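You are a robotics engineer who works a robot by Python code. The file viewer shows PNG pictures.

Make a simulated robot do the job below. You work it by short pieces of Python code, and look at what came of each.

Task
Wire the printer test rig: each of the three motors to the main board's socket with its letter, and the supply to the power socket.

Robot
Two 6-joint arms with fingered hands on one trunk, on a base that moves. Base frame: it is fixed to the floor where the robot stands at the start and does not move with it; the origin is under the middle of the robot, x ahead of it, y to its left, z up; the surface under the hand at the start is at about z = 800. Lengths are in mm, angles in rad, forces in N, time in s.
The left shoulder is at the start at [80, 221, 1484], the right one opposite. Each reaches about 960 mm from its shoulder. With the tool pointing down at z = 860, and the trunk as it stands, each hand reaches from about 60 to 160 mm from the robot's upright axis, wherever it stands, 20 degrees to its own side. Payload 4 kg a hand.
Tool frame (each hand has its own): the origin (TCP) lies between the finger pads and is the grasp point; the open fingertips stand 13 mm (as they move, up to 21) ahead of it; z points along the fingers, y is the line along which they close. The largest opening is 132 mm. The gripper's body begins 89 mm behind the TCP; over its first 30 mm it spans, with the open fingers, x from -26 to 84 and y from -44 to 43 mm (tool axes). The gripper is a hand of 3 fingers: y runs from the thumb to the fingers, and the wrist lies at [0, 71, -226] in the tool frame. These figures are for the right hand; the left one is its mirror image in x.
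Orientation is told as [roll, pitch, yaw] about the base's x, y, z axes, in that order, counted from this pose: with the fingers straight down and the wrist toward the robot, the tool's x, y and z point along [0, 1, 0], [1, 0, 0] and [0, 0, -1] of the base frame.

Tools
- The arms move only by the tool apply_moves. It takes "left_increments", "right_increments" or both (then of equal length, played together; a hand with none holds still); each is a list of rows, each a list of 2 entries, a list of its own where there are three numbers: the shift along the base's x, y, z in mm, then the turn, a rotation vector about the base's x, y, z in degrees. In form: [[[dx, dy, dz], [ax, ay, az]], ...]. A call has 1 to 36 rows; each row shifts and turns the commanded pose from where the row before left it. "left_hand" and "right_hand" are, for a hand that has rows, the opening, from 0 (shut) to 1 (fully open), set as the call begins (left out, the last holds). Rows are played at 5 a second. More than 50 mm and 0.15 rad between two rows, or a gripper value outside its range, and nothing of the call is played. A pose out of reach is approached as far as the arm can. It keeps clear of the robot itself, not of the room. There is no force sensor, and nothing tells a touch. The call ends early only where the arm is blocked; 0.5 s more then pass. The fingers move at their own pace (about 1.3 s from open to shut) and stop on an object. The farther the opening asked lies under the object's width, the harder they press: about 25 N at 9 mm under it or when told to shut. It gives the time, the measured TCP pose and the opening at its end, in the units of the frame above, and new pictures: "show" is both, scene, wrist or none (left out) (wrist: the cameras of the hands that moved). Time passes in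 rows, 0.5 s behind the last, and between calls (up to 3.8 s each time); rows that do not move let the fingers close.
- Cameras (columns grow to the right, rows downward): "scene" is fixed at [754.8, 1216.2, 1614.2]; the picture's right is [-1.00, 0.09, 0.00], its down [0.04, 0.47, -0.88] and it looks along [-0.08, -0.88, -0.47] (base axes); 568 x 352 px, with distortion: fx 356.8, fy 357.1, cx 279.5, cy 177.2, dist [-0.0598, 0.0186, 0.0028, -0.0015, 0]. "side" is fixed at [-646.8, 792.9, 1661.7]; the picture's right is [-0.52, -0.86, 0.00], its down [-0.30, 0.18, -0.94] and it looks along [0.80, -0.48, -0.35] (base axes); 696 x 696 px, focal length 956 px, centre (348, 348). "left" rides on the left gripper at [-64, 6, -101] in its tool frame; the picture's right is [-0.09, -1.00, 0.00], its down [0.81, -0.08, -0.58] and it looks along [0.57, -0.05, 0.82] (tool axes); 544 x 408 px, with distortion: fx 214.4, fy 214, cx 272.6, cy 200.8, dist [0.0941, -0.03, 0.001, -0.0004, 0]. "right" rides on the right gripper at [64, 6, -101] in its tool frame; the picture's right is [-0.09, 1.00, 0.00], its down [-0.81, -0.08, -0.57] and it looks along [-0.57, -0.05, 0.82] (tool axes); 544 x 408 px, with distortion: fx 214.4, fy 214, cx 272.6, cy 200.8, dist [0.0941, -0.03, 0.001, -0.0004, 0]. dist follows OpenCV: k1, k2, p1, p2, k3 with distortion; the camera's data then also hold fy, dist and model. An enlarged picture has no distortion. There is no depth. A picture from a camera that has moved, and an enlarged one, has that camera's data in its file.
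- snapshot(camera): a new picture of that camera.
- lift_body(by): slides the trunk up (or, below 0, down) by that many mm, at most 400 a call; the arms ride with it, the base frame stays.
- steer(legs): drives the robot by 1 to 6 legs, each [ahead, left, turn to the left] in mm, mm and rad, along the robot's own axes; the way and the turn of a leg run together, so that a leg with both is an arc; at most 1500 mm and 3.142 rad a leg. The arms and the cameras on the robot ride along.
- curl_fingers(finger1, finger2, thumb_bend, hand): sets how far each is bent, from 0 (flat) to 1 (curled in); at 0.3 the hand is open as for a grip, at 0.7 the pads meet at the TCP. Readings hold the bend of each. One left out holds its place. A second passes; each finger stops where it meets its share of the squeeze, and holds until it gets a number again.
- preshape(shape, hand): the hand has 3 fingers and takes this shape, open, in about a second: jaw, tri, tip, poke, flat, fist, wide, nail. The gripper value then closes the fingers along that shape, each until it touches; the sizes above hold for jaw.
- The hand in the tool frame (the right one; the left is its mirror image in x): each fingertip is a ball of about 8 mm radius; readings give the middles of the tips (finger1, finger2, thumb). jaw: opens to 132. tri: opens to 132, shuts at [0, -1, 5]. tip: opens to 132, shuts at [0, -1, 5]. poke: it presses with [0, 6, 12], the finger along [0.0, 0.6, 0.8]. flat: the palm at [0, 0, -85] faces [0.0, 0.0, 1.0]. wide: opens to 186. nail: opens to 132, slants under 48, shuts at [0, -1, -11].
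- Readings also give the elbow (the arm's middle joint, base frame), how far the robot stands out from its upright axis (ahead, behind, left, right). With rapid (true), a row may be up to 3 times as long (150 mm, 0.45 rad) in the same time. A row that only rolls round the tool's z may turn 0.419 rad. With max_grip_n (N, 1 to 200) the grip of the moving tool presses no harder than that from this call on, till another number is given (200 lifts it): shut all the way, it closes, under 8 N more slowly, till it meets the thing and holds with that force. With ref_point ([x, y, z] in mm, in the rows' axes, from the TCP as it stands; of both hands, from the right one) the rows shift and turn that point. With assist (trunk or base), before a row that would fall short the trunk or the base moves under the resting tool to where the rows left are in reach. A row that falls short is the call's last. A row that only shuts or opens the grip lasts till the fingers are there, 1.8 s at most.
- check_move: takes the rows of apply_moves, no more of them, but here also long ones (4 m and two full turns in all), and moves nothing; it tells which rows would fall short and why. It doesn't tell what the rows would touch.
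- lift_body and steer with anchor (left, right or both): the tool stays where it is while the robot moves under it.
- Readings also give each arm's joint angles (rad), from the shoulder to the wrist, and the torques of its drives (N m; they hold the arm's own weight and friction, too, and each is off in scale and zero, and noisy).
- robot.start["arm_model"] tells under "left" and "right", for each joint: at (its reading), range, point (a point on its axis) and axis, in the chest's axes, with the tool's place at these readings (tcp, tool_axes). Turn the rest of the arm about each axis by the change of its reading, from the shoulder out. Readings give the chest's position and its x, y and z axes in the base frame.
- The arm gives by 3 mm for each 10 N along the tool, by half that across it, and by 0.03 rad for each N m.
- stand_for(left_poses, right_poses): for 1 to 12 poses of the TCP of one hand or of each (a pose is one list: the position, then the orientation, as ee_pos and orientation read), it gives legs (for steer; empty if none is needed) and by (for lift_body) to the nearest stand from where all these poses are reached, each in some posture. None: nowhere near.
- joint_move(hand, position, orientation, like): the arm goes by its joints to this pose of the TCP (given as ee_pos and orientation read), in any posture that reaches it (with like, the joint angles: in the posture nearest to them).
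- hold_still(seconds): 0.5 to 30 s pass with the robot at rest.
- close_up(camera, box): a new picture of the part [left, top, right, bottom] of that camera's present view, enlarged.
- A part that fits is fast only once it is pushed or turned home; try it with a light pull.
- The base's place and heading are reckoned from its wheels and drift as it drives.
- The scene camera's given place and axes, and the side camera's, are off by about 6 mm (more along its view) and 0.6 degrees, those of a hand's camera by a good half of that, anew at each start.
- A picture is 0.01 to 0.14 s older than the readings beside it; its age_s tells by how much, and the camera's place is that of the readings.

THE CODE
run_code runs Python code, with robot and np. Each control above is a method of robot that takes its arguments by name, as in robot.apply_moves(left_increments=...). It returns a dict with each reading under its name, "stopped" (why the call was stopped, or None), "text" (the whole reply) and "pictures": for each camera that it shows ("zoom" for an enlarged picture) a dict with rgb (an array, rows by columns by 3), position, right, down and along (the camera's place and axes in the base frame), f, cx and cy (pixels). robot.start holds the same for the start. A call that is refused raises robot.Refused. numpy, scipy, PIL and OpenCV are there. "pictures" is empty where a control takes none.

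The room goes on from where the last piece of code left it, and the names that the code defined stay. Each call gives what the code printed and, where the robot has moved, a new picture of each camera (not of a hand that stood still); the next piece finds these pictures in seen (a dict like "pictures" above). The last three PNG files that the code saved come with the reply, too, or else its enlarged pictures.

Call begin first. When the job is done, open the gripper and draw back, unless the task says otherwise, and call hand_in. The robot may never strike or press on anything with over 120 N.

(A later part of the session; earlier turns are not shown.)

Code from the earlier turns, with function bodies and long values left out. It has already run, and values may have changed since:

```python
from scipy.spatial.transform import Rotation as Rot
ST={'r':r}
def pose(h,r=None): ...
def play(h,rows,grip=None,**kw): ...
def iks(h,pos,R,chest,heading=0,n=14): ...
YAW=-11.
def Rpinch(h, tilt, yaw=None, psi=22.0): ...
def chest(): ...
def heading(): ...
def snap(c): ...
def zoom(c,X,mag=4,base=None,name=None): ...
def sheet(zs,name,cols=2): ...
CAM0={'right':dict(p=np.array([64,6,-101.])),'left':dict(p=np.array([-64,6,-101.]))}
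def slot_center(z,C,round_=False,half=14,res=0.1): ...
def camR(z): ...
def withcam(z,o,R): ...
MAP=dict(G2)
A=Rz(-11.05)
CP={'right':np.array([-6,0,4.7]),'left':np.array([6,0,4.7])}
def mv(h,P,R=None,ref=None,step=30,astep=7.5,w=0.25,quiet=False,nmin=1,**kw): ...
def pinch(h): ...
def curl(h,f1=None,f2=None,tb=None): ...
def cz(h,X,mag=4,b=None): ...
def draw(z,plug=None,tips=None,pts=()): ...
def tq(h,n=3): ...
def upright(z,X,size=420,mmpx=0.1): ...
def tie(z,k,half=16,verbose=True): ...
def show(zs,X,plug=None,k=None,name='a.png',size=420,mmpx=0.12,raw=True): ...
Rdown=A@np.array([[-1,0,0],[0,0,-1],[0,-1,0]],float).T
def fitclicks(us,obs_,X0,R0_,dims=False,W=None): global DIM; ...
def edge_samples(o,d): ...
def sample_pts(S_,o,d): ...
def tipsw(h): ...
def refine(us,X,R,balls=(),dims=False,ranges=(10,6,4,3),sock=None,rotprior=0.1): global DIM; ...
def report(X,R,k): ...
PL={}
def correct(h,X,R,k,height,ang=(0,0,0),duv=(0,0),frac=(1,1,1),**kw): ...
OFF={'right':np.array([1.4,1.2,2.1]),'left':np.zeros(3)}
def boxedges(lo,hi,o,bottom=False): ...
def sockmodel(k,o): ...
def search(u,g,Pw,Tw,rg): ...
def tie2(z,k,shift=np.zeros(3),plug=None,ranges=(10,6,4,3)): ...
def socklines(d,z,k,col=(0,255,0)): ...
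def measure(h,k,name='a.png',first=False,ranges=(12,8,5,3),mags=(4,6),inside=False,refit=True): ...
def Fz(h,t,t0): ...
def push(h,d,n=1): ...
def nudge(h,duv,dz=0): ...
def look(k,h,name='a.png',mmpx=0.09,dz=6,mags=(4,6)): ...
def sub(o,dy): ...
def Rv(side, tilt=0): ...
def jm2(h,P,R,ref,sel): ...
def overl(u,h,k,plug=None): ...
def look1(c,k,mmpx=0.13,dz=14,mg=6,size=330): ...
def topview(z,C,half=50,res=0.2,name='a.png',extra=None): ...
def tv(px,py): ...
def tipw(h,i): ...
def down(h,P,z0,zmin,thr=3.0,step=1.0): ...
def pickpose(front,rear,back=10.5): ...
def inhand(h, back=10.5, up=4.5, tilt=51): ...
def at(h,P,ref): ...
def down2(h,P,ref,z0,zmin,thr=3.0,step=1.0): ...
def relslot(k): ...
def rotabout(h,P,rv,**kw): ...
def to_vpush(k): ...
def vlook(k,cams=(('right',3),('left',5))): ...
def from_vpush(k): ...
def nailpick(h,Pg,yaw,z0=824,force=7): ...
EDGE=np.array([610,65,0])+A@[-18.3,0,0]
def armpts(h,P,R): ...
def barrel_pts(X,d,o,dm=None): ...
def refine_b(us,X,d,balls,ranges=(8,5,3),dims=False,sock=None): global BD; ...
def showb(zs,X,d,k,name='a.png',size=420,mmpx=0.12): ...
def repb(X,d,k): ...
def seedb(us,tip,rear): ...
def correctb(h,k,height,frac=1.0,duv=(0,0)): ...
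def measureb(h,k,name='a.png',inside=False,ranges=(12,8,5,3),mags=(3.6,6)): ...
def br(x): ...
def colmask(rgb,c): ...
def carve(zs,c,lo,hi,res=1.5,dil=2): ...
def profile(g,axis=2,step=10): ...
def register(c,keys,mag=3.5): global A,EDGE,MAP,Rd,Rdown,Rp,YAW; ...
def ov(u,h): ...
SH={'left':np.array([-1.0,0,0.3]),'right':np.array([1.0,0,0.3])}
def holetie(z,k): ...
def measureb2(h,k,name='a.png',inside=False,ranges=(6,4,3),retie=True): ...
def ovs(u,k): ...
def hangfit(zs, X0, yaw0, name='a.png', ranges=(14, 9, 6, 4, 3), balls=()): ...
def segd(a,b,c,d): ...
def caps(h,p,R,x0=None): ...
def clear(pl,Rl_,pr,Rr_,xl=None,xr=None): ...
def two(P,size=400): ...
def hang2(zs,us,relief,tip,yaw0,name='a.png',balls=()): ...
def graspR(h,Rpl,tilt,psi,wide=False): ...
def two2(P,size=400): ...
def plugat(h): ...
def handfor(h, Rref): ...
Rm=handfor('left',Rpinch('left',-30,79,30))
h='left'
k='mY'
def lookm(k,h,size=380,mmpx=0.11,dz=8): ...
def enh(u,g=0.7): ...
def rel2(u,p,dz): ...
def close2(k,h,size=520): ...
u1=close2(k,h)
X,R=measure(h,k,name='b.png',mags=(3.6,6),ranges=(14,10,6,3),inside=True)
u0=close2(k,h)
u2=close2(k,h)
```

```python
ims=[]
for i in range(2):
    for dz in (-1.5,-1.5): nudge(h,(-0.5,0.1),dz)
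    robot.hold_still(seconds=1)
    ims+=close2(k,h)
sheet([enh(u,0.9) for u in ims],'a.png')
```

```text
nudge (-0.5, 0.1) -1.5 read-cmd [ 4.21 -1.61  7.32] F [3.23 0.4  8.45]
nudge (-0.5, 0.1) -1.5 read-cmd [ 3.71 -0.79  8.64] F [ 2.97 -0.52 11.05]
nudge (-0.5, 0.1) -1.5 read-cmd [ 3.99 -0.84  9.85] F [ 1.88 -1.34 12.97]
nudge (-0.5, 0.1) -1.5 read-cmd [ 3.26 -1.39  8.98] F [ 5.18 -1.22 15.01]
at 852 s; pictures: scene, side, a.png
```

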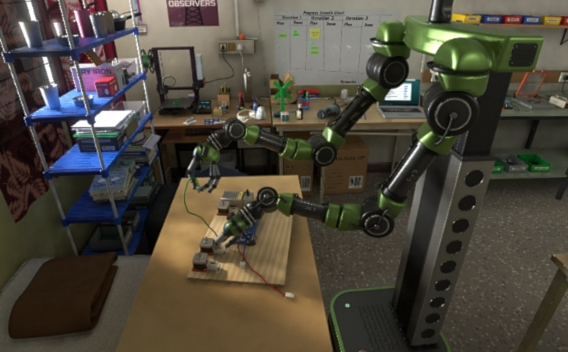

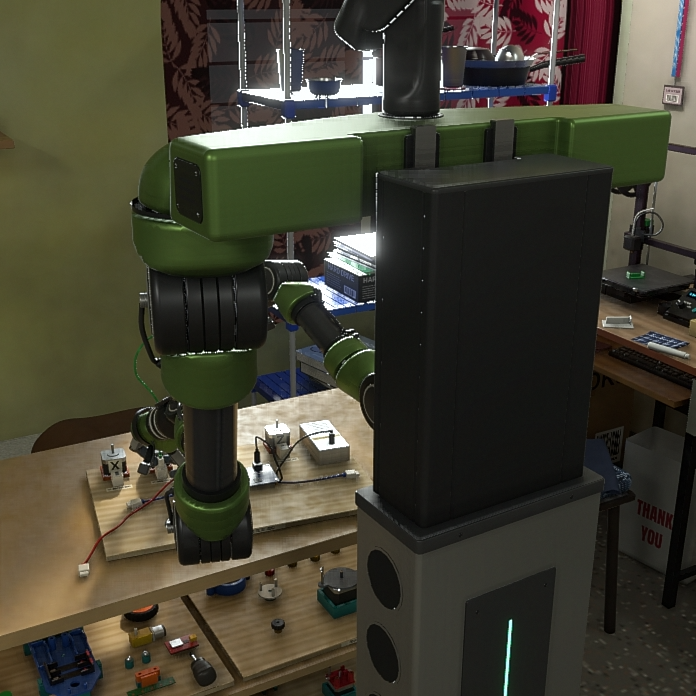

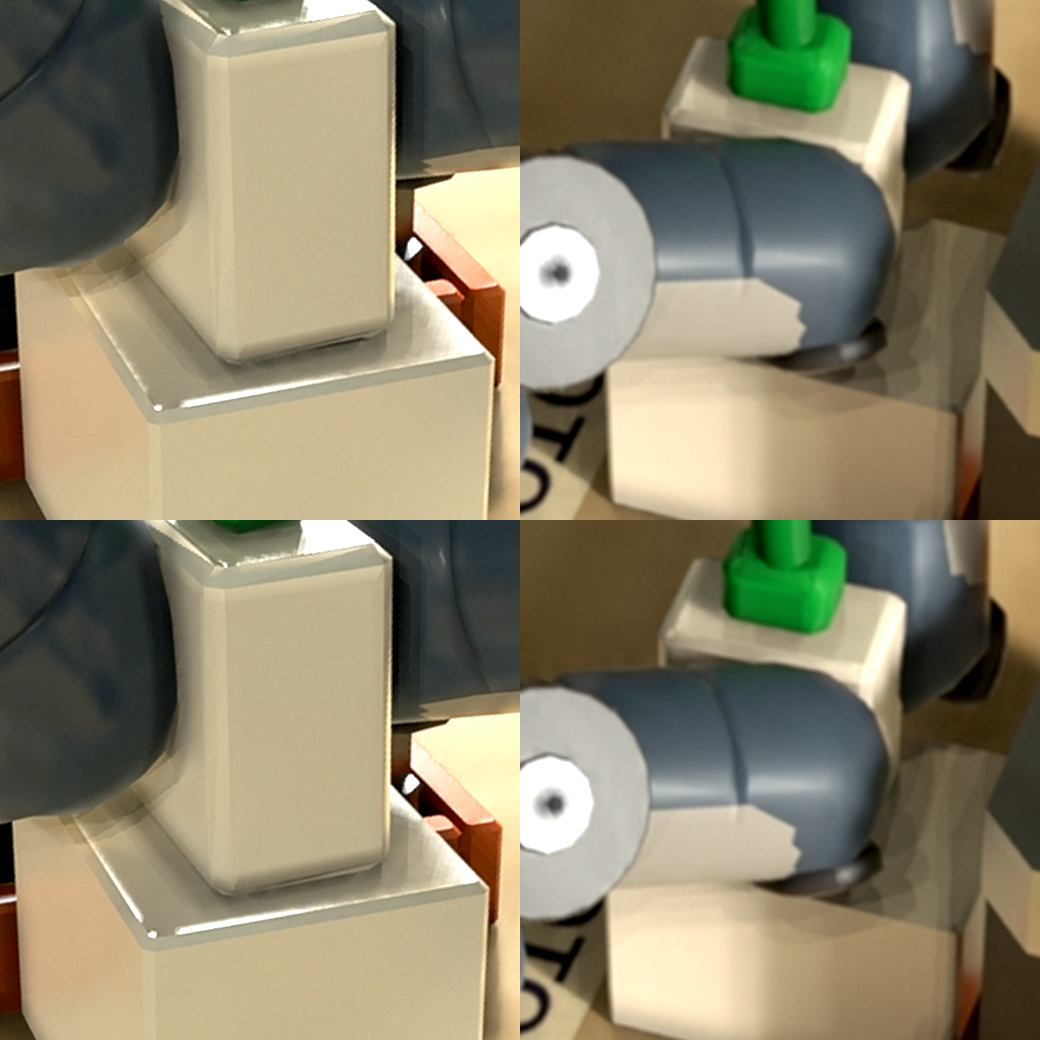

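```python
for dz in (-1.5,-1.5): nudge(h,(0,0.1),dz)
robot.hold_still(seconds=1)
u1=close2(k,h)
for dz in (4,4,3): nudge(h,(1.2,-0.3),dz)
for dz in (2,1.5,1.5): nudge(h,(0.3,0),dz)
robot.hold_still(seconds=1)
u2=close2(k,h)
sheet([enh(u,0.9) for u in u1+u2],'a.png')
```

```text
nudge (0, 0.1) -1.5 read-cmd [ 3.36 -1.47 10.38] F [ 3.09 -1.17 15.65]
nudge (0, 0.1) -1.5 read-cmd [ 3.45 -1.55 11.59] F [ 1.27 -2.72 18.39]
nudge (1.2, -0.3) 4 read-cmd [ 2.86 -0.72  9.46] F [ 2.84 -1.51 12.99]
nudge (1.2, -0.3) 4 read-cmd [1.78 1.04 5.82] F [ 0.49 -1.85  8.75]
nudge (1.2, -0.3) 3 read-cmd [0.6  1.23 3.1 ] F [ 1.47 -0.34  4.31]
nudge (0.3, 0) 2 read-cmd [-0.26 -0.09  1.48] F [-1.14 -0.71  2.14]
nudge (0.3, 0) 1.5 read-cmd [-0.48  0.03  0.26] F [-1.35 -0.85  0.32]
nudge (0.3, 0) 1.5 read-cmd [-2.53 -0.42 -0.85] F [-2.01 -1.07 -0.88]
at 857 s; pictures: scene, side, a.png
```

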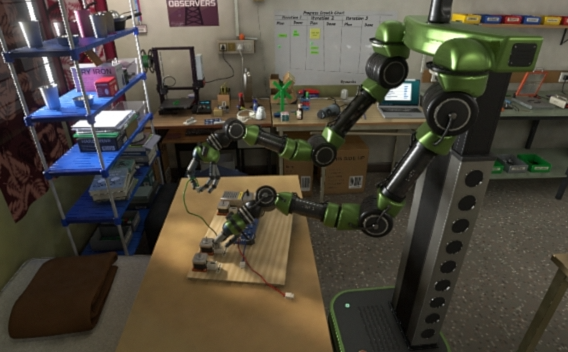

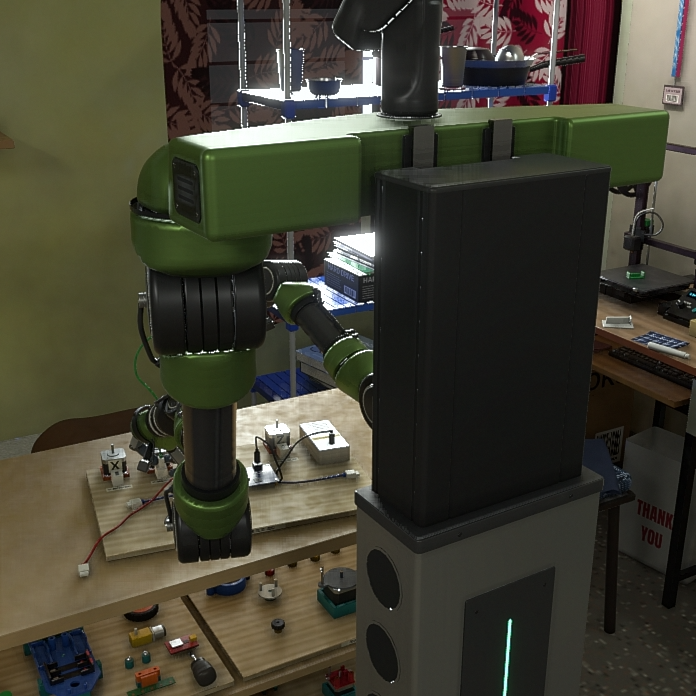

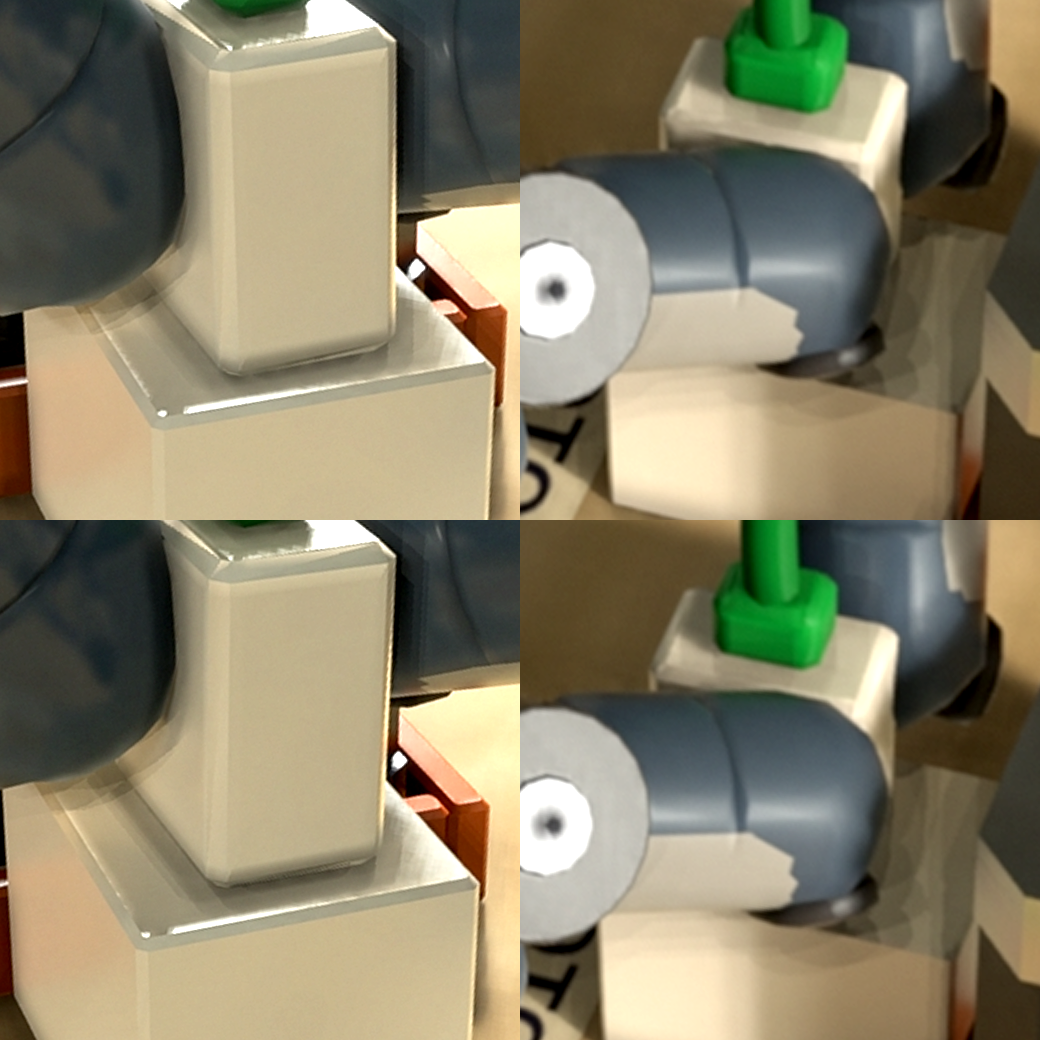

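```python
for dz in (1.5,1.5): nudge(h,(-0.6,0),dz)
robot.hold_still(seconds=0.5)
u1=close2(k,h)
nudge(h,(-0.3,0),-3)
curl(h,None,0.63,0.64)
mv(h,pinch(h)+A@[-12,0,10],step=5,quiet=True)
u2=close2(k,h)
mv(h,pinch(h)+A@[-45,10,70],step=12,quiet=True)
sheet([enh(u,0.9) for u in u1+u2],'a.png')
```

```text
nudge (-0.6, 0) 1.5 read-cmd [ 0.33  0.03 -3.06] F [-0.87 -0.99 -4.89]
nudge (-0.6, 0) 1.5 read-cmd [ 0.75 -0.11 -4.16] F [-0.41 -0.2  -7.36]
nudge (-0.3, 0) -3 read-cmd [0.6  0.61 1.26] F [-2.67 -1.07 -3.62]
left tips [[-11.7, 33.7, 4.9], [12.4, 19.9, 4.5], [0.4, -18.5, 4.1]] [0.55, 0.63, 0.64]
at 863 s; pictures: scene, left, side, a.png
```

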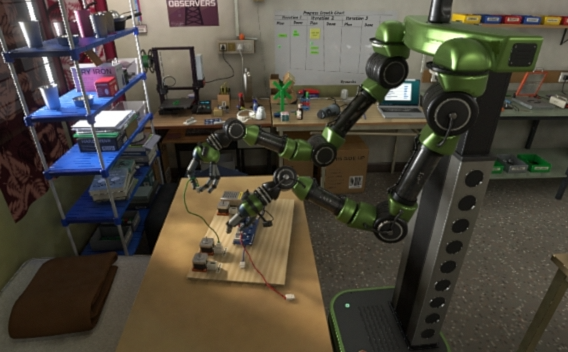

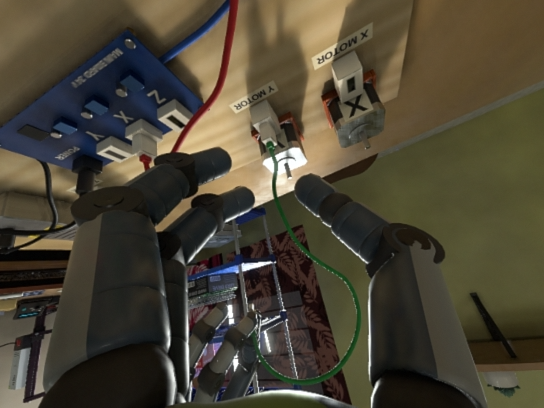

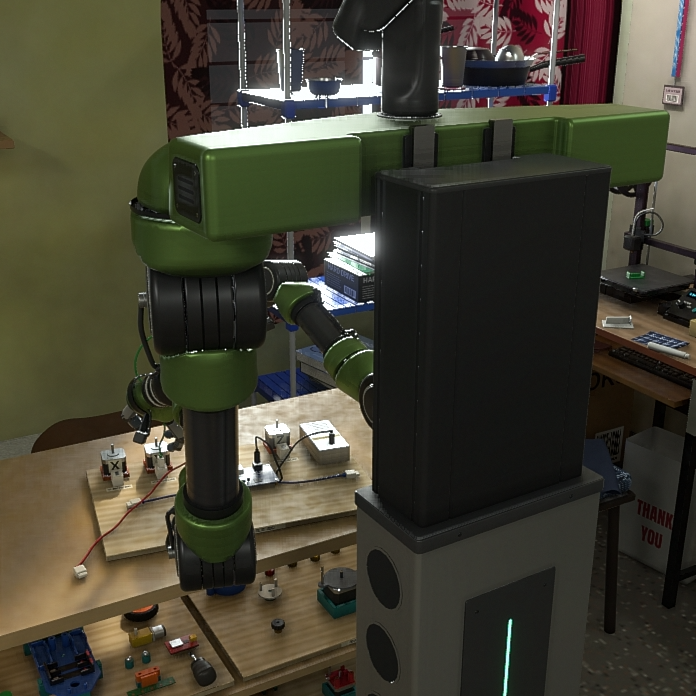

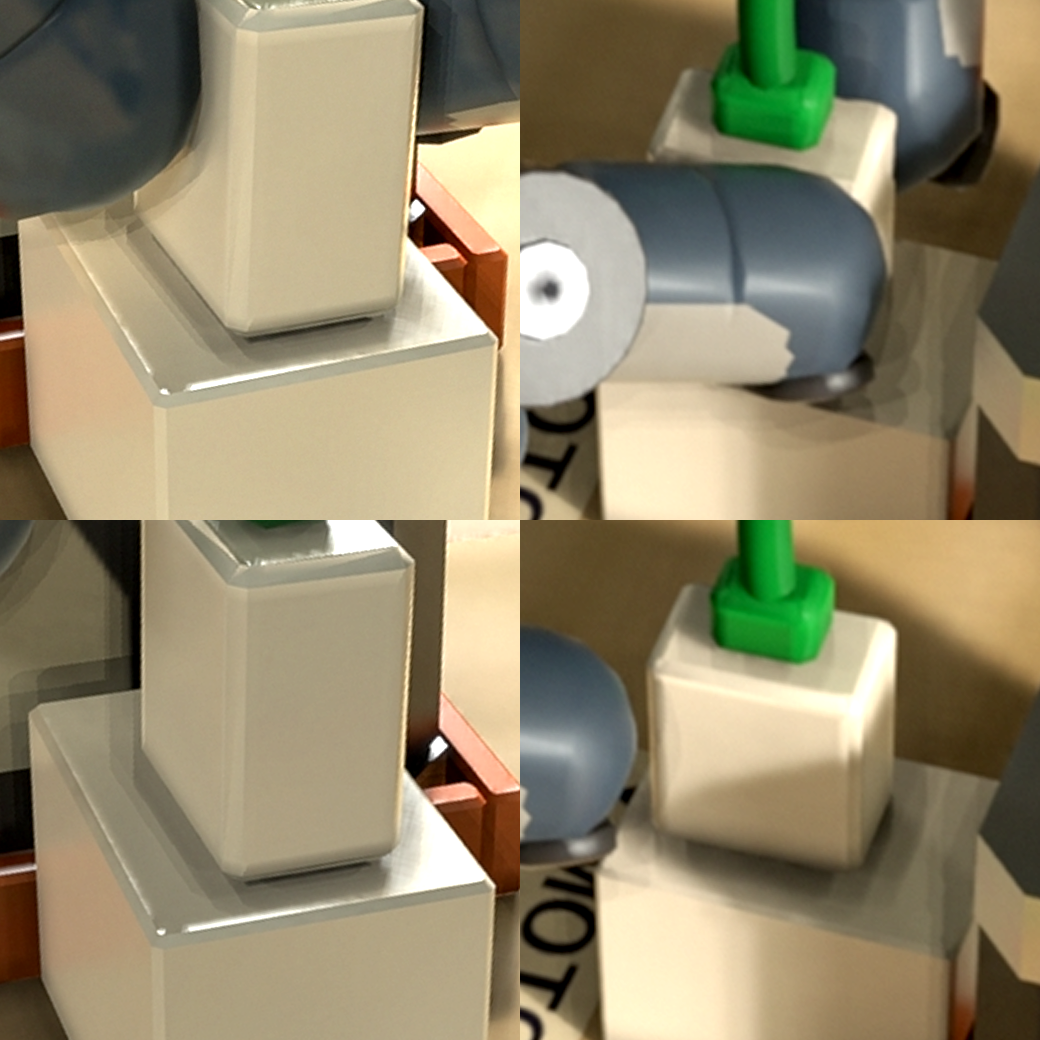

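```python
mv(h,pinch(h)-A@[-45,10,70],step=12,quiet=True)
mv(h,pinch(h)-A@[-12,0,10]+A@[-0.5,0,1.0],step=4,quiet=True)
print([A.T@(t+SH[h]-MAP[k]) for t in tipsw(h)])
curl(h,None,0.66,0.67);curl(h,None,0.685,0.695);curl(h,None,0.76,0.76)
PL['t0']=tq(h,2)
for dz in (-3,-3,-3,-2,-2): nudge(h,(-0.6,0.1),dz)
robot.hold_still(seconds=1)
u1=close2(k,h)
for dz in (4,4,2): nudge(h,(0.8,-0.1),dz)
curl(h,None,0.63,0.64)
mv(h,pinch(h)+A@[-12,0,10],step=5,quiet=True)
u2=close2(k,h)
mv(h,pinch(h)+A@[-45,10,70],step=12,quiet=True)
sheet([enh(u,0.9) for u in u1+u2],'a.png')
```

```text
[array([-24.35, -20.24,  -2.97]), array([ -1.87, -21.18,  13.31]), array([ 7.69, 17.72, 17.14])]
left tips [[-11.7, 33.7, 4.9], [11.6, 15.3, 5.2], [0.3, -13.8, 3.8]] [0.55, 0.66, 0.67]
left tips [[-11.7, 33.7, 4.9], [12.0, 10.9, 5.1], [0.2, -10.9, 4.7]] [0.55, 0.68, 0.7]
left tips [[-11.7, 33.7, 4.9], [12.3, 10.8, 3.7], [-0.7, -6.5, 3.3]] [0.55, 0.69, 0.72]
nudge (-0.6, 0.1) -3 read-cmd [1.26 0.62 2.14] F [ 0.01 -0.66  4.21]
nudge (-0.6, 0.1) -3 read-cmd [ 2.05 -0.47  5.36] F [ 2.   -0.03  7.3 ]
nudge (-0.6, 0.1) -3 read-cmd [2.   0.62 7.88] F [ 3.27 -0.07 10.15]
nudge (-0.6, 0.1) -2 read-cmd [2.89 0.06 8.12] F [ 5.04  0.26 11.63]
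nudge (-0.6, 0.1) -2 read-cmd [ 3.49 -0.55 10.02] F [ 4.41 -1.18 13.96]
nudge (0.8, -0.1) 4 read-cmd [ 2.62 -0.56  6.17] F [6.03 0.17 8.38]
nudge (0.8, -0.1) 4 read-cmd [0.86 0.28 2.75] F [5.55 0.28 3.15]
nudge (0.8, -0.1) 2 read-cmd [-0.04  0.36  1.03] F [ 4.08 -0.37  1.36]
left tips [[-11.7, 33.7, 4.9], [12.3, 19.5, 5.0], [-0.4, -19.5, 3.7]] [0.55, 0.63, 0.64]
at 881 s; pictures: scene, side, a.png
```

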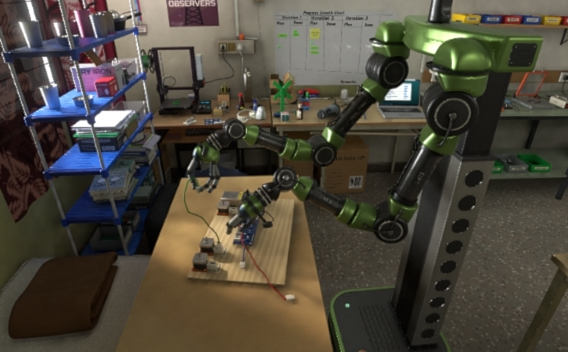

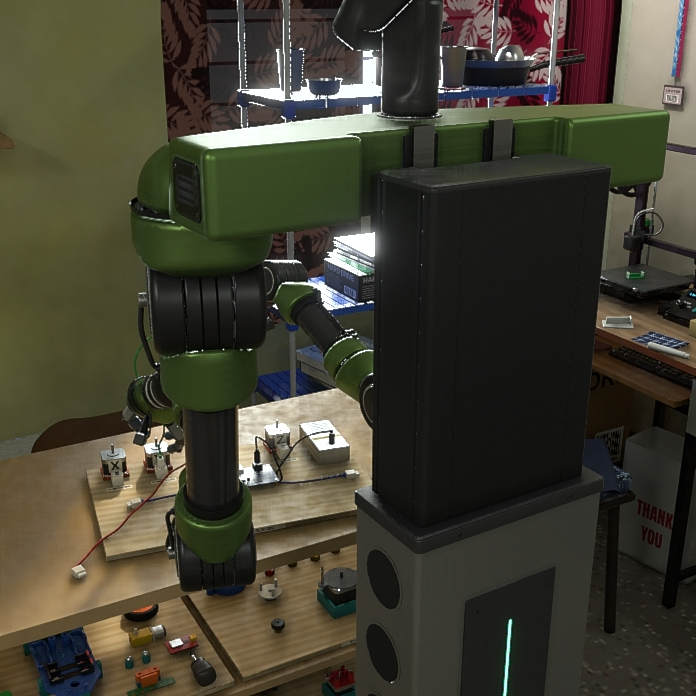

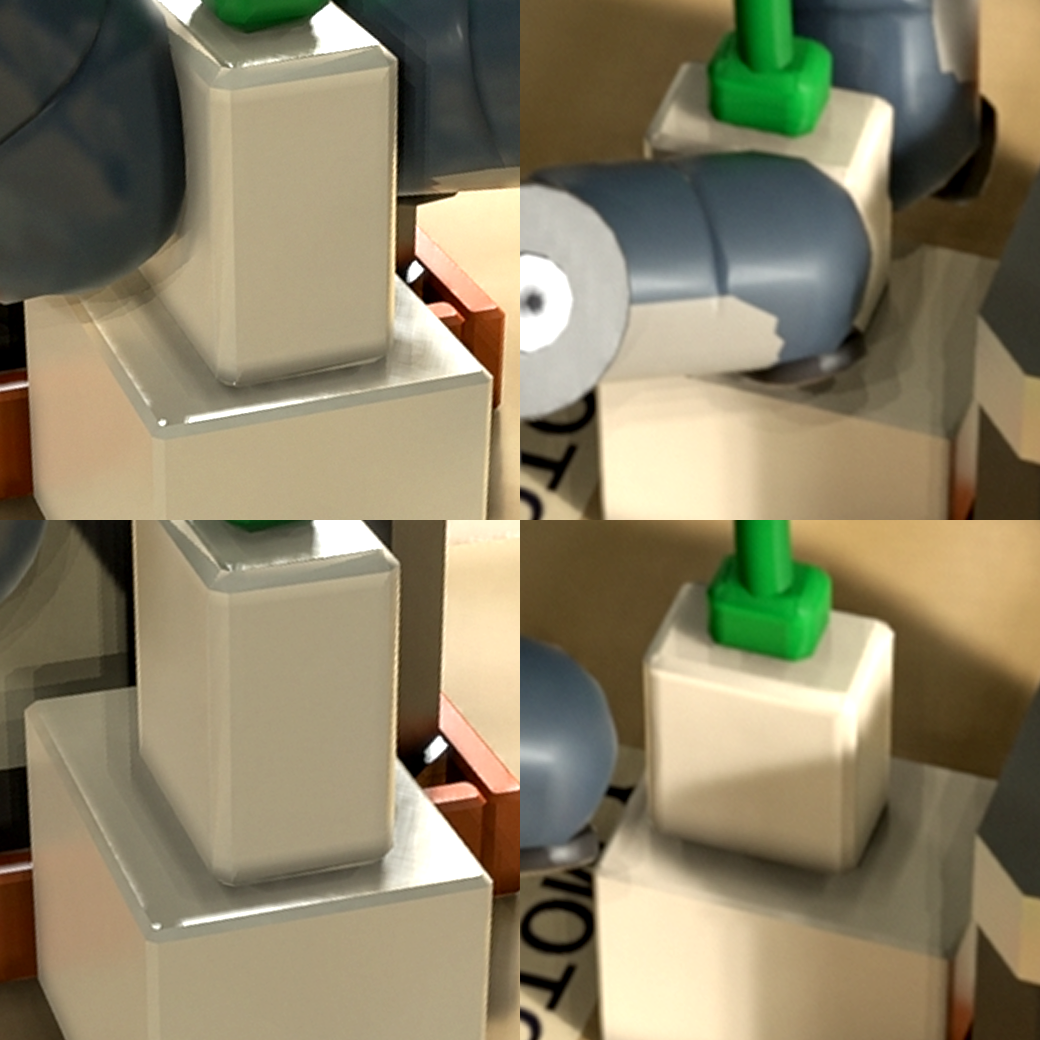

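```python
h='right';k='bY'
Rb=handfor(h,Rpinch(h,-33,YAW,23.5));print(Rot.from_matrix(Rb@Rpinch(h,-33,YAW,23.5).T).as_rotvec(degrees=True))
for dy in (0,-60,-120,-180):
    for dz in (0,-100):
        c=chest()+[0,dy,dz]
        print(dy,dz,[np.round(x,2).tolist() for x in iks(h,MAP[k]+[0,0,11]-Rb@CP[h],Rb,c,heading(),n=8) if x[4]<0],
          [np.round(x,2).tolist() for x in iks('left',MAP['mX']+[0,0,11]-Rm@CP['left'],Rm,c,heading(),n=8) if x[4]<0])
print({a:b for a,b in ST['r'].items() if 'base' in a or 'stand' in a or 'out' in a})
sheet([zoom('scene',[800,230,880],3.5)],'a.png',1)
```

```text
[0.73 2.49 6.77]
0 0 [[-0.05, 0.29, 1.44, 0.74, -0.99, 2.9]] [[-0.13, 0.26, 1.45, -0.56, -0.78, -1.89]]
0 -100 [] [[-0.13, 0.31, 1.68, -0.46, -1.02, -2.06]]
-60 0 [] [[-0.0, 0.25, 1.47, -0.43, -0.72, -2.06]]
-60 -100 [] [[-0.0, 0.3, 1.7, -0.33, -0.98, -2.19]]
-120 0 [] [[0.13, 0.26, 1.46, -0.27, -0.67, -2.24]]
-120 -100 [[-0.29, 0.39, 1.58, 0.47, -1.06, -2.99]] [[0.13, 0.31, 1.69, -0.2, -0.94, -2.33]]
-180 0 [] [[0.25, 0.29, 1.41, -0.1, -0.64, -2.43]]
-180 -100 [[-0.4, 0.44, 1.5, 0.38, -0.99, -2.9]] [[0.25, 0.33, 1.64, -0.07, -0.91, -2.46]]
{"left joints allow a turn about the tool's z of": [0.873, -1.396], 'stands out': [812.0, 290.0, 312.0, 301.0]}
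at 881 s; pictures: a.png
```

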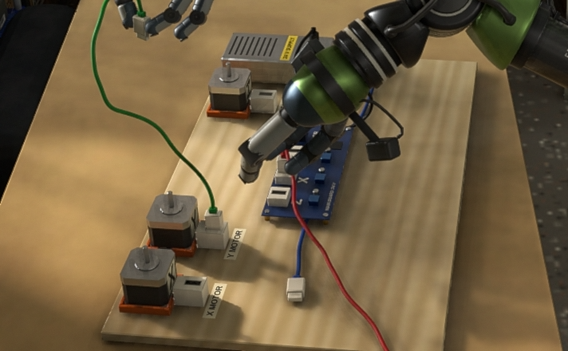

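```python
mv('left',[740,400,1020],Rpinch('left',-25,55,26),step=25,quiet=True)
mv('left',[690,560,1040],Rpinch('left',-20,65,26),step=30)
mv('right',[865,125,975],Rpinch('right',-33,-35,23.5),step=10)
r=robot.steer(legs=[[0,-240,0]],anchor='right');ST['r']=r;print(r['stopped'],r['text'][:600])
CMD={q:pose(q) for q in ('left','right')};print(chest(),heading(),pinch('right'))
sheet([zoom('scene',[800,230,880],3.5)],'a.png',1)
```

```text
left pinch [ 690.09  559.9  1040.01] read-cmd [ 0.34 -0.4   0.03] q [0.421, 0.192, 0.0, 2.318, 0.017, -1.609, -2.747]
right pinch [865.13 125.24 975.07] read-cmd [0.56 0.95 0.26] q [-0.129, 0.358, 0.0, 1.726, 0.087, -1.042, -2.611]
None time_s: 892.7
left_ee_pos: [685.3, 330.4, 1043.9]
left_orientation: [0.318, 0.147, -2.441]
left_opening: 38.6
left_shape: fingers
left_bend: [0.55, 0.63, 0.64]
left_fingertips: [[-11.7, 33.7, 4.9], [12.3, 19.5, 5.0], [-0.4, -19.5, 4.2]]
left_joint angles: [0.419, 0.192, 0.0, 2.316, 0.016, -1.609, -2.747]
left_joint torques: [-1.44, 10.02, -1.45, 3.34, 0.1, 0.57, -0.2]
left_elbow: [346.8, 225.0, 995.7]
right_ee_pos: [864.6, 120.8, 975.3]
right_orientation: [-0.538, 0.218, 2.878]
right_opening: 36.6
right_shape: fingers
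right_bend: [0.5, 0.65, 0.7]
right_fingertips: [[11.6, 41.2, 5.5], [-11.9, 1
[ 168.3  -37.5 1353.4] -0.5156620156177408 [866.77 128.05 974.36]
at 893 s; pictures: scene, right, left, side, a.png
```

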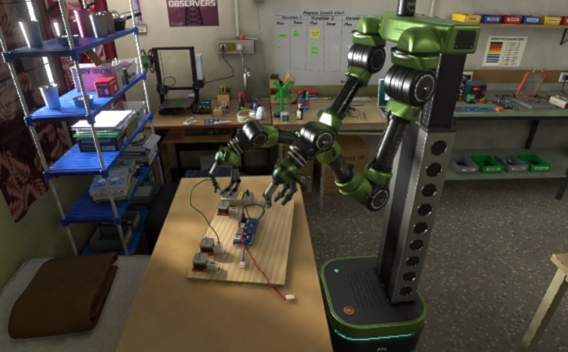

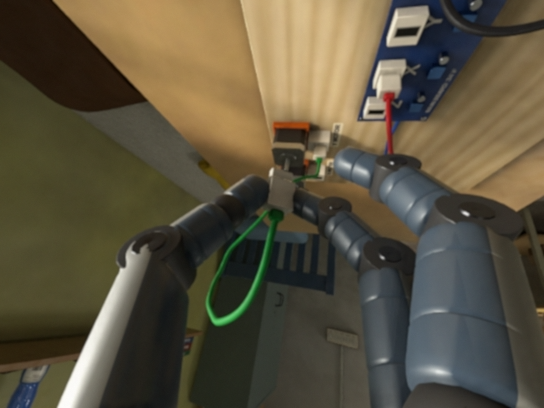

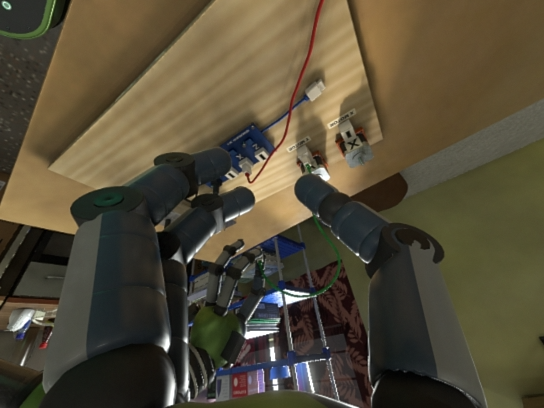

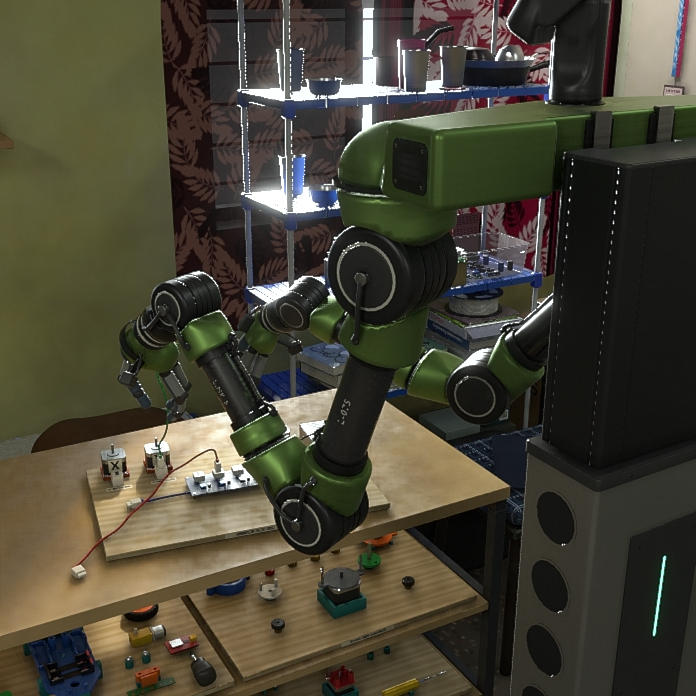

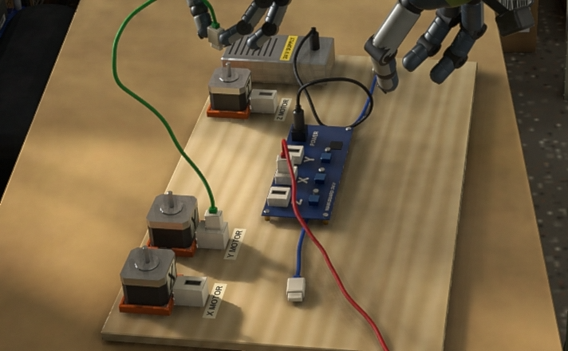

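```python
r=robot.lift_body(by=-70,anchor='both');ST['r']=r;print(r['stopped'],chest())
CMD={q:pose(q) for q in ('left','right')}
b=snap('right');D=[]
for kk in ('bY','bZ'):
    Xs,s=slot_center(cz('right',MAP[kk],3.5,b),MAP[kk],False,half=24);print(kk,s,Xs-MAP[kk]);D.append(Xs-MAP[kk])
Xs,s=slot_center(cz('left',MAP['mX'],4),MAP['mX'],False,half=24);print('mX',s,Xs-MAP['mX'])
D=np.mean(D,0);MAP={a:v+D for a,v in MAP.items()};EDGE=EDGE+D
curl(h,0.0,None,None)
Rb=handfor(h,Rpinch(h,-33,YAW,23.5))
print(clear(*CMD['left'],MAP[k]+[0,0,11]-Rb@CP[h],Rb))
print([MAP[k]+[0,0,11]+Rb@(np.array(t)-CP[h]) for t in ST['r']['right_fingertips']])
sheet([cz('right',pinch(h),3)],'a.png',1)
```

```text
None [ 167.8  -39.  1285.8]
bY 0.9888750910758972 [-2.26  1.21  0.  ]
bZ 0.9800970554351807 [-2.24  0.8   0.  ]
mX 0.9796527028083801 [-2.04  1.27  0.  ]
right tips [[12.1, 84.8, -2.1], [-11.9, 15.9, 7.1], [0.2, -10.0, 5.1]] [0.2, 0.65, 0.7]
([(233, 'tip', 'palm'), (236, 'fing', 'palm')], [0.42, 0.36, 2.34, 0.02, -1.81, -2.75], [-0.5, 0.48, 1.33, 0.32, -0.85, -2.85])
[array([718.05, 103.55, 824.72]), array([775.85, 145.67, 841.86]), array([804.24, 141.76, 841.83])]
at 895 s; pictures: scene, right, side, a.png
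```

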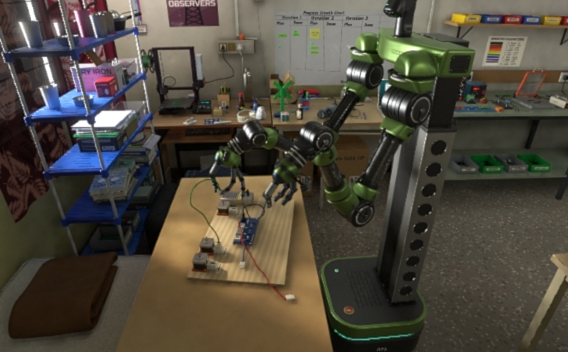

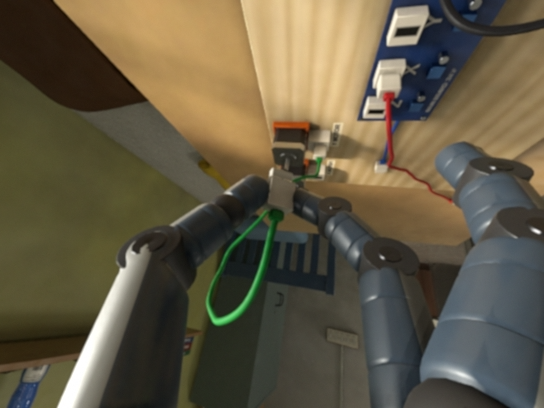

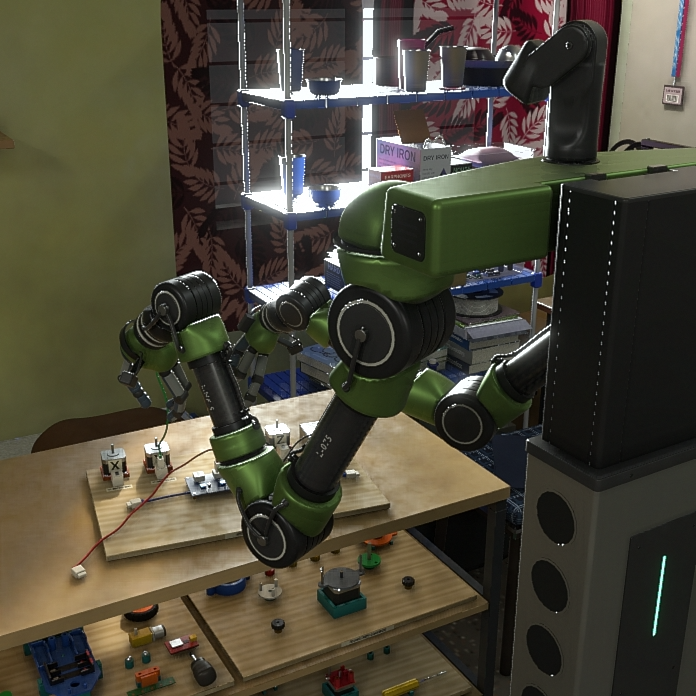

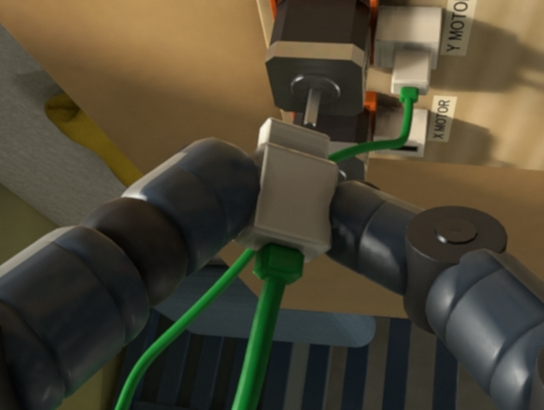

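```python
curl(h,0.0,None,None)
def observe(o,X,az,el,dist,lean,**kw):
    # camera of hand o at azimuth az (deg, world, from the target), elevation el
    cpos=np.array(X)+dist*np.array([np.cos(np.radians(el))*np.cos(np.radians(az)),np.cos(np.radians(el))*np.sin(np.radians(az)),np.sin(np.radians(el))])
    R=Rpinch(o,-lean,az-90 if o=='left' else az+90,0);return cpos-R@CAM0[o]['p'],R
po,Ro=observe('left',MAP[k],125,41,290,27)
print(po,clear(po,Ro,MAP[k]+[0,0,11]-Rb@CP[h],Rb))
curl('left',0.42,0.42,0.42)
mv('left',po,Ro,ref=[0,0,0],step=25)
mv(h,[815,140,940],Rb,step=10,astep=3,quiet=True)
mv(h,MAP[k]+A@[3,0,70],Rb,step=8,quiet=True)
mv(h,MAP[k]+A@[2,0,40],Rb,step=5)
robot.hold_still(seconds=0.5)
print([MAP[k]+[0,0,11]+Rb@(np.array(t)-CP[h]) for t in ST['r']['right_fingertips']])
zs=[cz(h,MAP[k]+[0,0,20],2.2),cz('left',MAP[k]+[0,0,20],5)]
sheet([draw(upright(z,MAP[k]+[0,0,20],480,0.18),plugat(h),h) for z in zs],'a.png',2)
```

```text
right tips [[12.3, 100.1, -11.1], [-11.9, 15.9, 7.1], [0.2, -10.0, 5.1]] [0.04, 0.65, 0.7]
[731.84 241.01 962.69] ([(119, 'tip', 'palm'), (123, 'tip', 'fing')], [0.29, 0.25, 2.16, 0.12, -1.6, -2.58], [-0.5, 0.48, 1.33, 0.32, -0.85, -2.85])
left tips [[-12.1, 52.9, 6.2], [11.6, 54.0, 5.3], [1.0, -54.5, 4.3]] [0.42, 0.42, 0.42]
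left pinch [736.07 234.43 961.05] read-cmd [-0.24 -1.81 -0.69] q [0.278, 0.241, 0.0, 2.185, 0.11, -1.606, -2.574]
right pinch [794.92 143.54 872.23] read-cmd [ 0.67  0.4  -1.5 ] q [-0.494, 0.492, 0.0, 1.41, 0.302, -0.923, -2.822]
[array([701.37,  92.82, 830.49]), array([775.85, 145.67, 841.86]), array([804.24, 141.76, 841.83])]
at 907 s; pictures: scene, right, left, side, a.png
```

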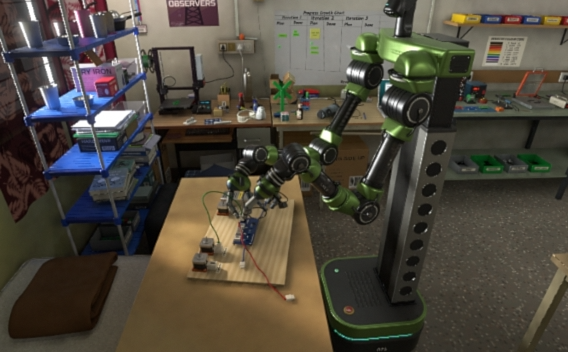

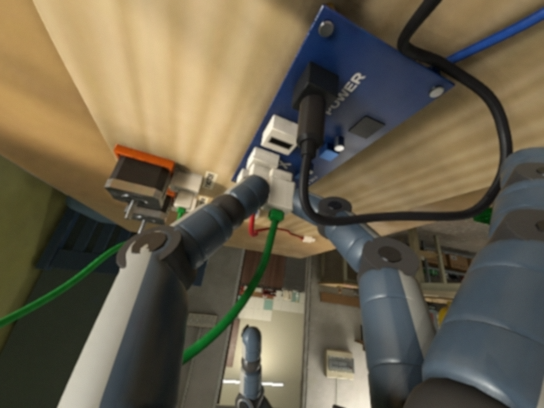

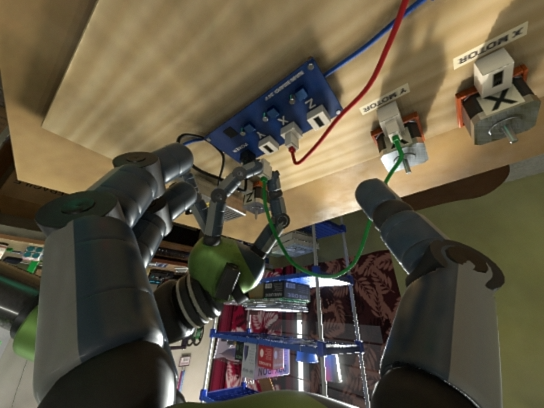

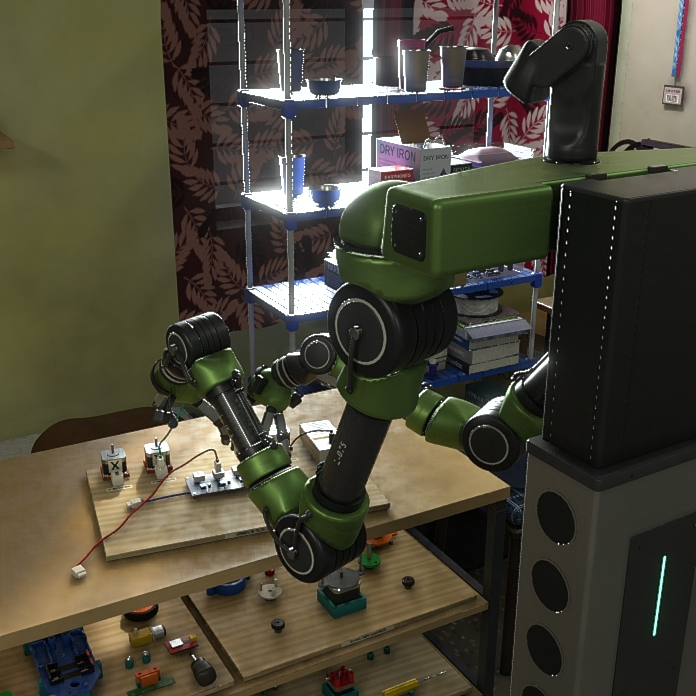

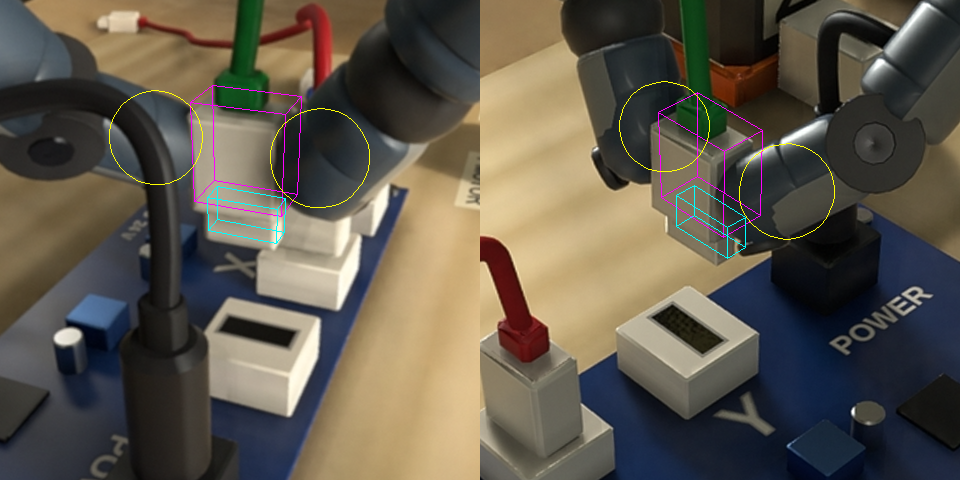

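```python
zs=[]
for c,mg in ((h,2.8),('left',6)):
    z=cz(c,MAP[k]+[0,0,18],mg);SH[c]=tie(z,k,half=20)['position']-z['position'];z,SH[c]=tie2(z,k,SH[c],plugat(h));zs.append(z)
X,R=plugat(h)
us=[upright(z,X+[0,0,5],560,0.075) for z in zs];sheet([enh(u,0.8) for u in us],'a.png')
```

```text
tie bY 0.99 [-3.37 -0.3   0.24]
 tie2 bY shift [-3.21 -0.23  0.29] n 169 med 0.44
tie bY 0.99 [-4.67 -4.14  0.63]
 tie2 bY shift [-4.58 -4.17  0.71] n 184 med 0.52
at 907 s; pictures: a.png
```

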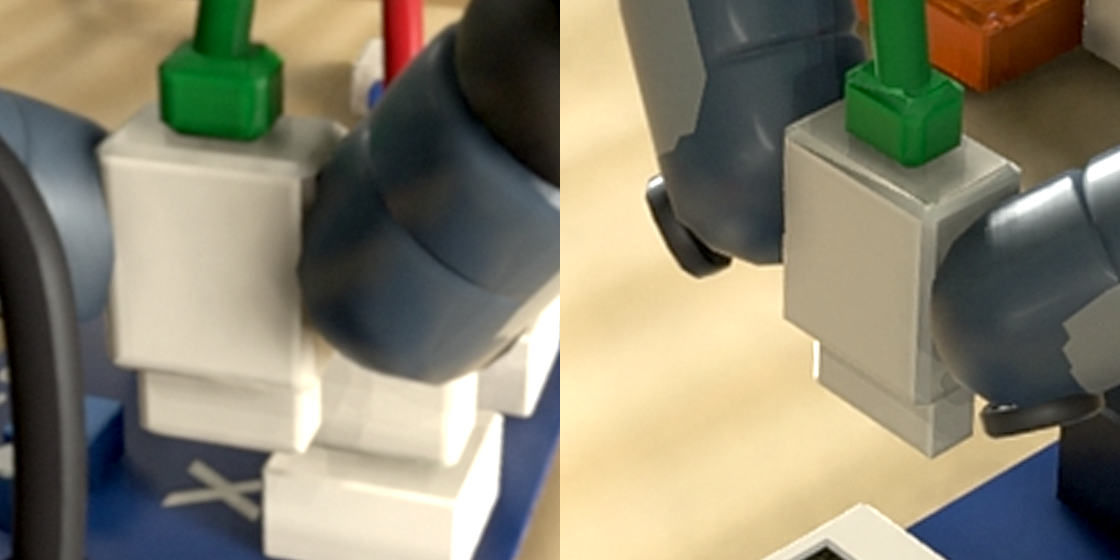

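```python
X,R=fitclicks(us,[dict(Rrt=(100,160),Rlt=(305,177),Frt=(113,365),Flt=(300,385),Trt=(142,427),Tlt=(298,452)),dict(Rlb=(785,133),Rrb=(930,208),Rrt=(1020,172),Flb=(785,318),Frb=(925,403),Tlb=(815,380),Trb=(932,458),Trt=(972,435))],X,Rdown)
report(X,R,k)
X,R=refine([upright(z,X,500,0.11) for z in zs],X,R,[t+OFF[h]+SH[h] for t in tipsw(h)[1:]],ranges=(5,3));report(X,R,k)
OFF0=OFF[h].copy();OFF[h]=OFF0+SH[h]
print('tips in plug',[R.T@(t+OFF[h]-X) for t in tipsw(h)])
correct(h,X,R,k,7,quiet=True)
robot.hold_still(seconds=0.5)
X,R=measure(h,k,mags=(3.6,6),ranges=(10,8,5,3))
```

```text
clicks max res 18.5 []
tip rel slot (u,v,z) [-2.48 -1.1  20.6 ] angles about u,v,z [1.8  0.11 0.3 ]
edges [111, 98] median res px 0.47 
tip rel slot (u,v,z) [-2.33 -1.23 20.69] angles about u,v,z [1.12 0.38 1.61]
tips in plug [array([79.95, -1.07, 64.11]), array([ 15.37, -11.56,  -0.6 ]), array([-13.28, -11.7 ,  -1.47])]
 tie2 bY shift [-4.02 -0.54 -0.01] n 123 med 0.47
 tie2 bY shift [-4.59 -4.13  0.67] n 144 med 0.51
edges [86, 86] median res px 0.39 
tip rel slot (u,v,z) [-0.08  0.38  6.6 ] angles about u,v,z [ 0.82 -0.36  0.76]
at 909 s; pictures: scene, right, side, a.png
```

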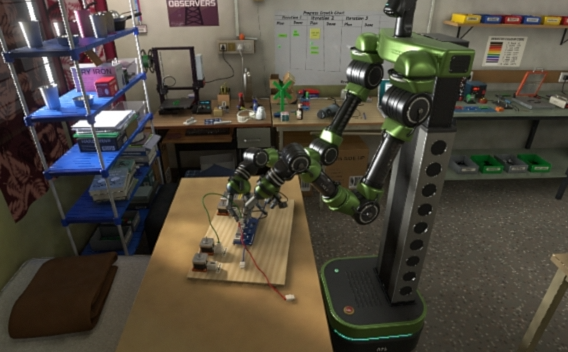

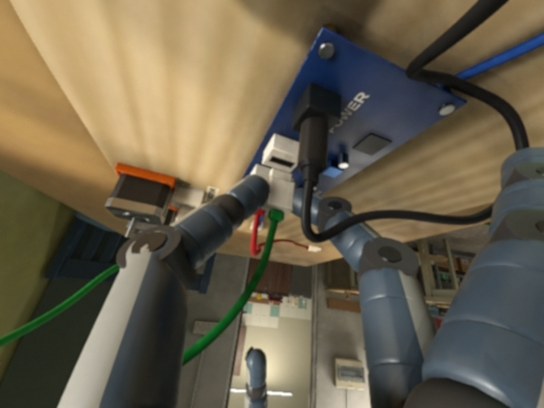

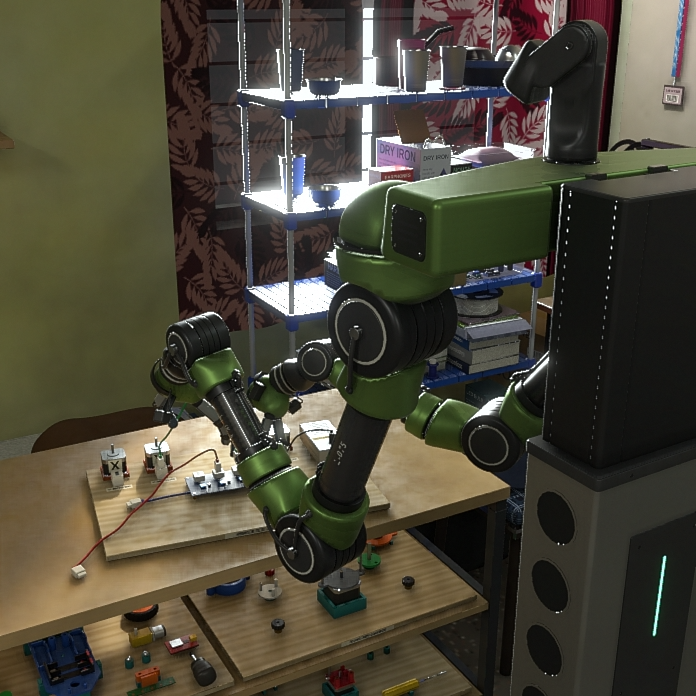

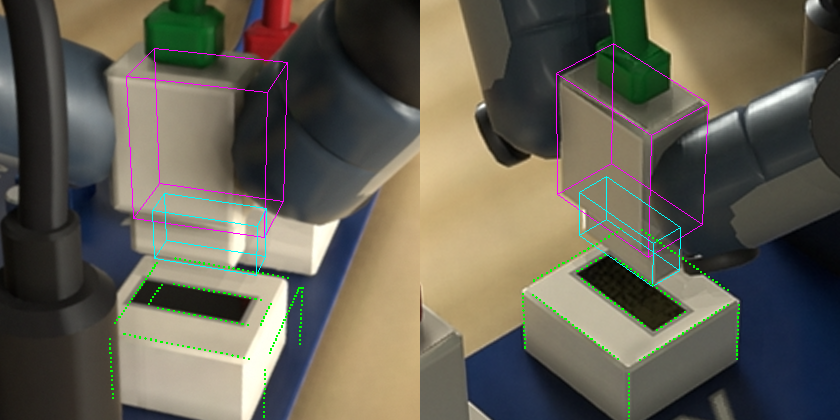

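```python
def measure2(h,k,name='a.png',mags=(3.6,6),ranges=(10,8,5,3),retie=(True,True),inside=False):
    o='left' if h=='right' else 'right';zs=[];X,R=PL['X'],PL['R']
    for c,mg,rt in zip((h,o),mags,retie):
        z=cz(c,MAP[k]+[0,0,8],mg)
        if rt: SH[c]=tie(z,k,half=18)['position']-z['position']
        zs.append(withcam(z,z['position']+SH[c],camR(z)))
    PL['zs']=zs
    X,R=refine([upright(z,X,500,0.11) for z in zs],X,R,[t+OFF[h] for t in tipsw(h)[1:]],ranges=ranges,sock=MAP[k][2] if inside else None);report(X,R,k);PL['X'],PL['R']=X,R
    PL['us']=show(zs,X,(X,R),k,size=420,mmpx=0.11,raw=False,name=name);return X,R
X,R=measure2(h,k)
```

```text
tie bY 0.98 [-1.69 -0.53 -0.43]
tie bY 0.96 [-4.67 -4.14  0.63]
edges [111, 89] median res px 0.51 
tip rel slot (u,v,z) [-0.28  0.46  6.87] angles about u,v,z [-0.13 -0.83 -0.48]
at 909 s; pictures: a.png
```

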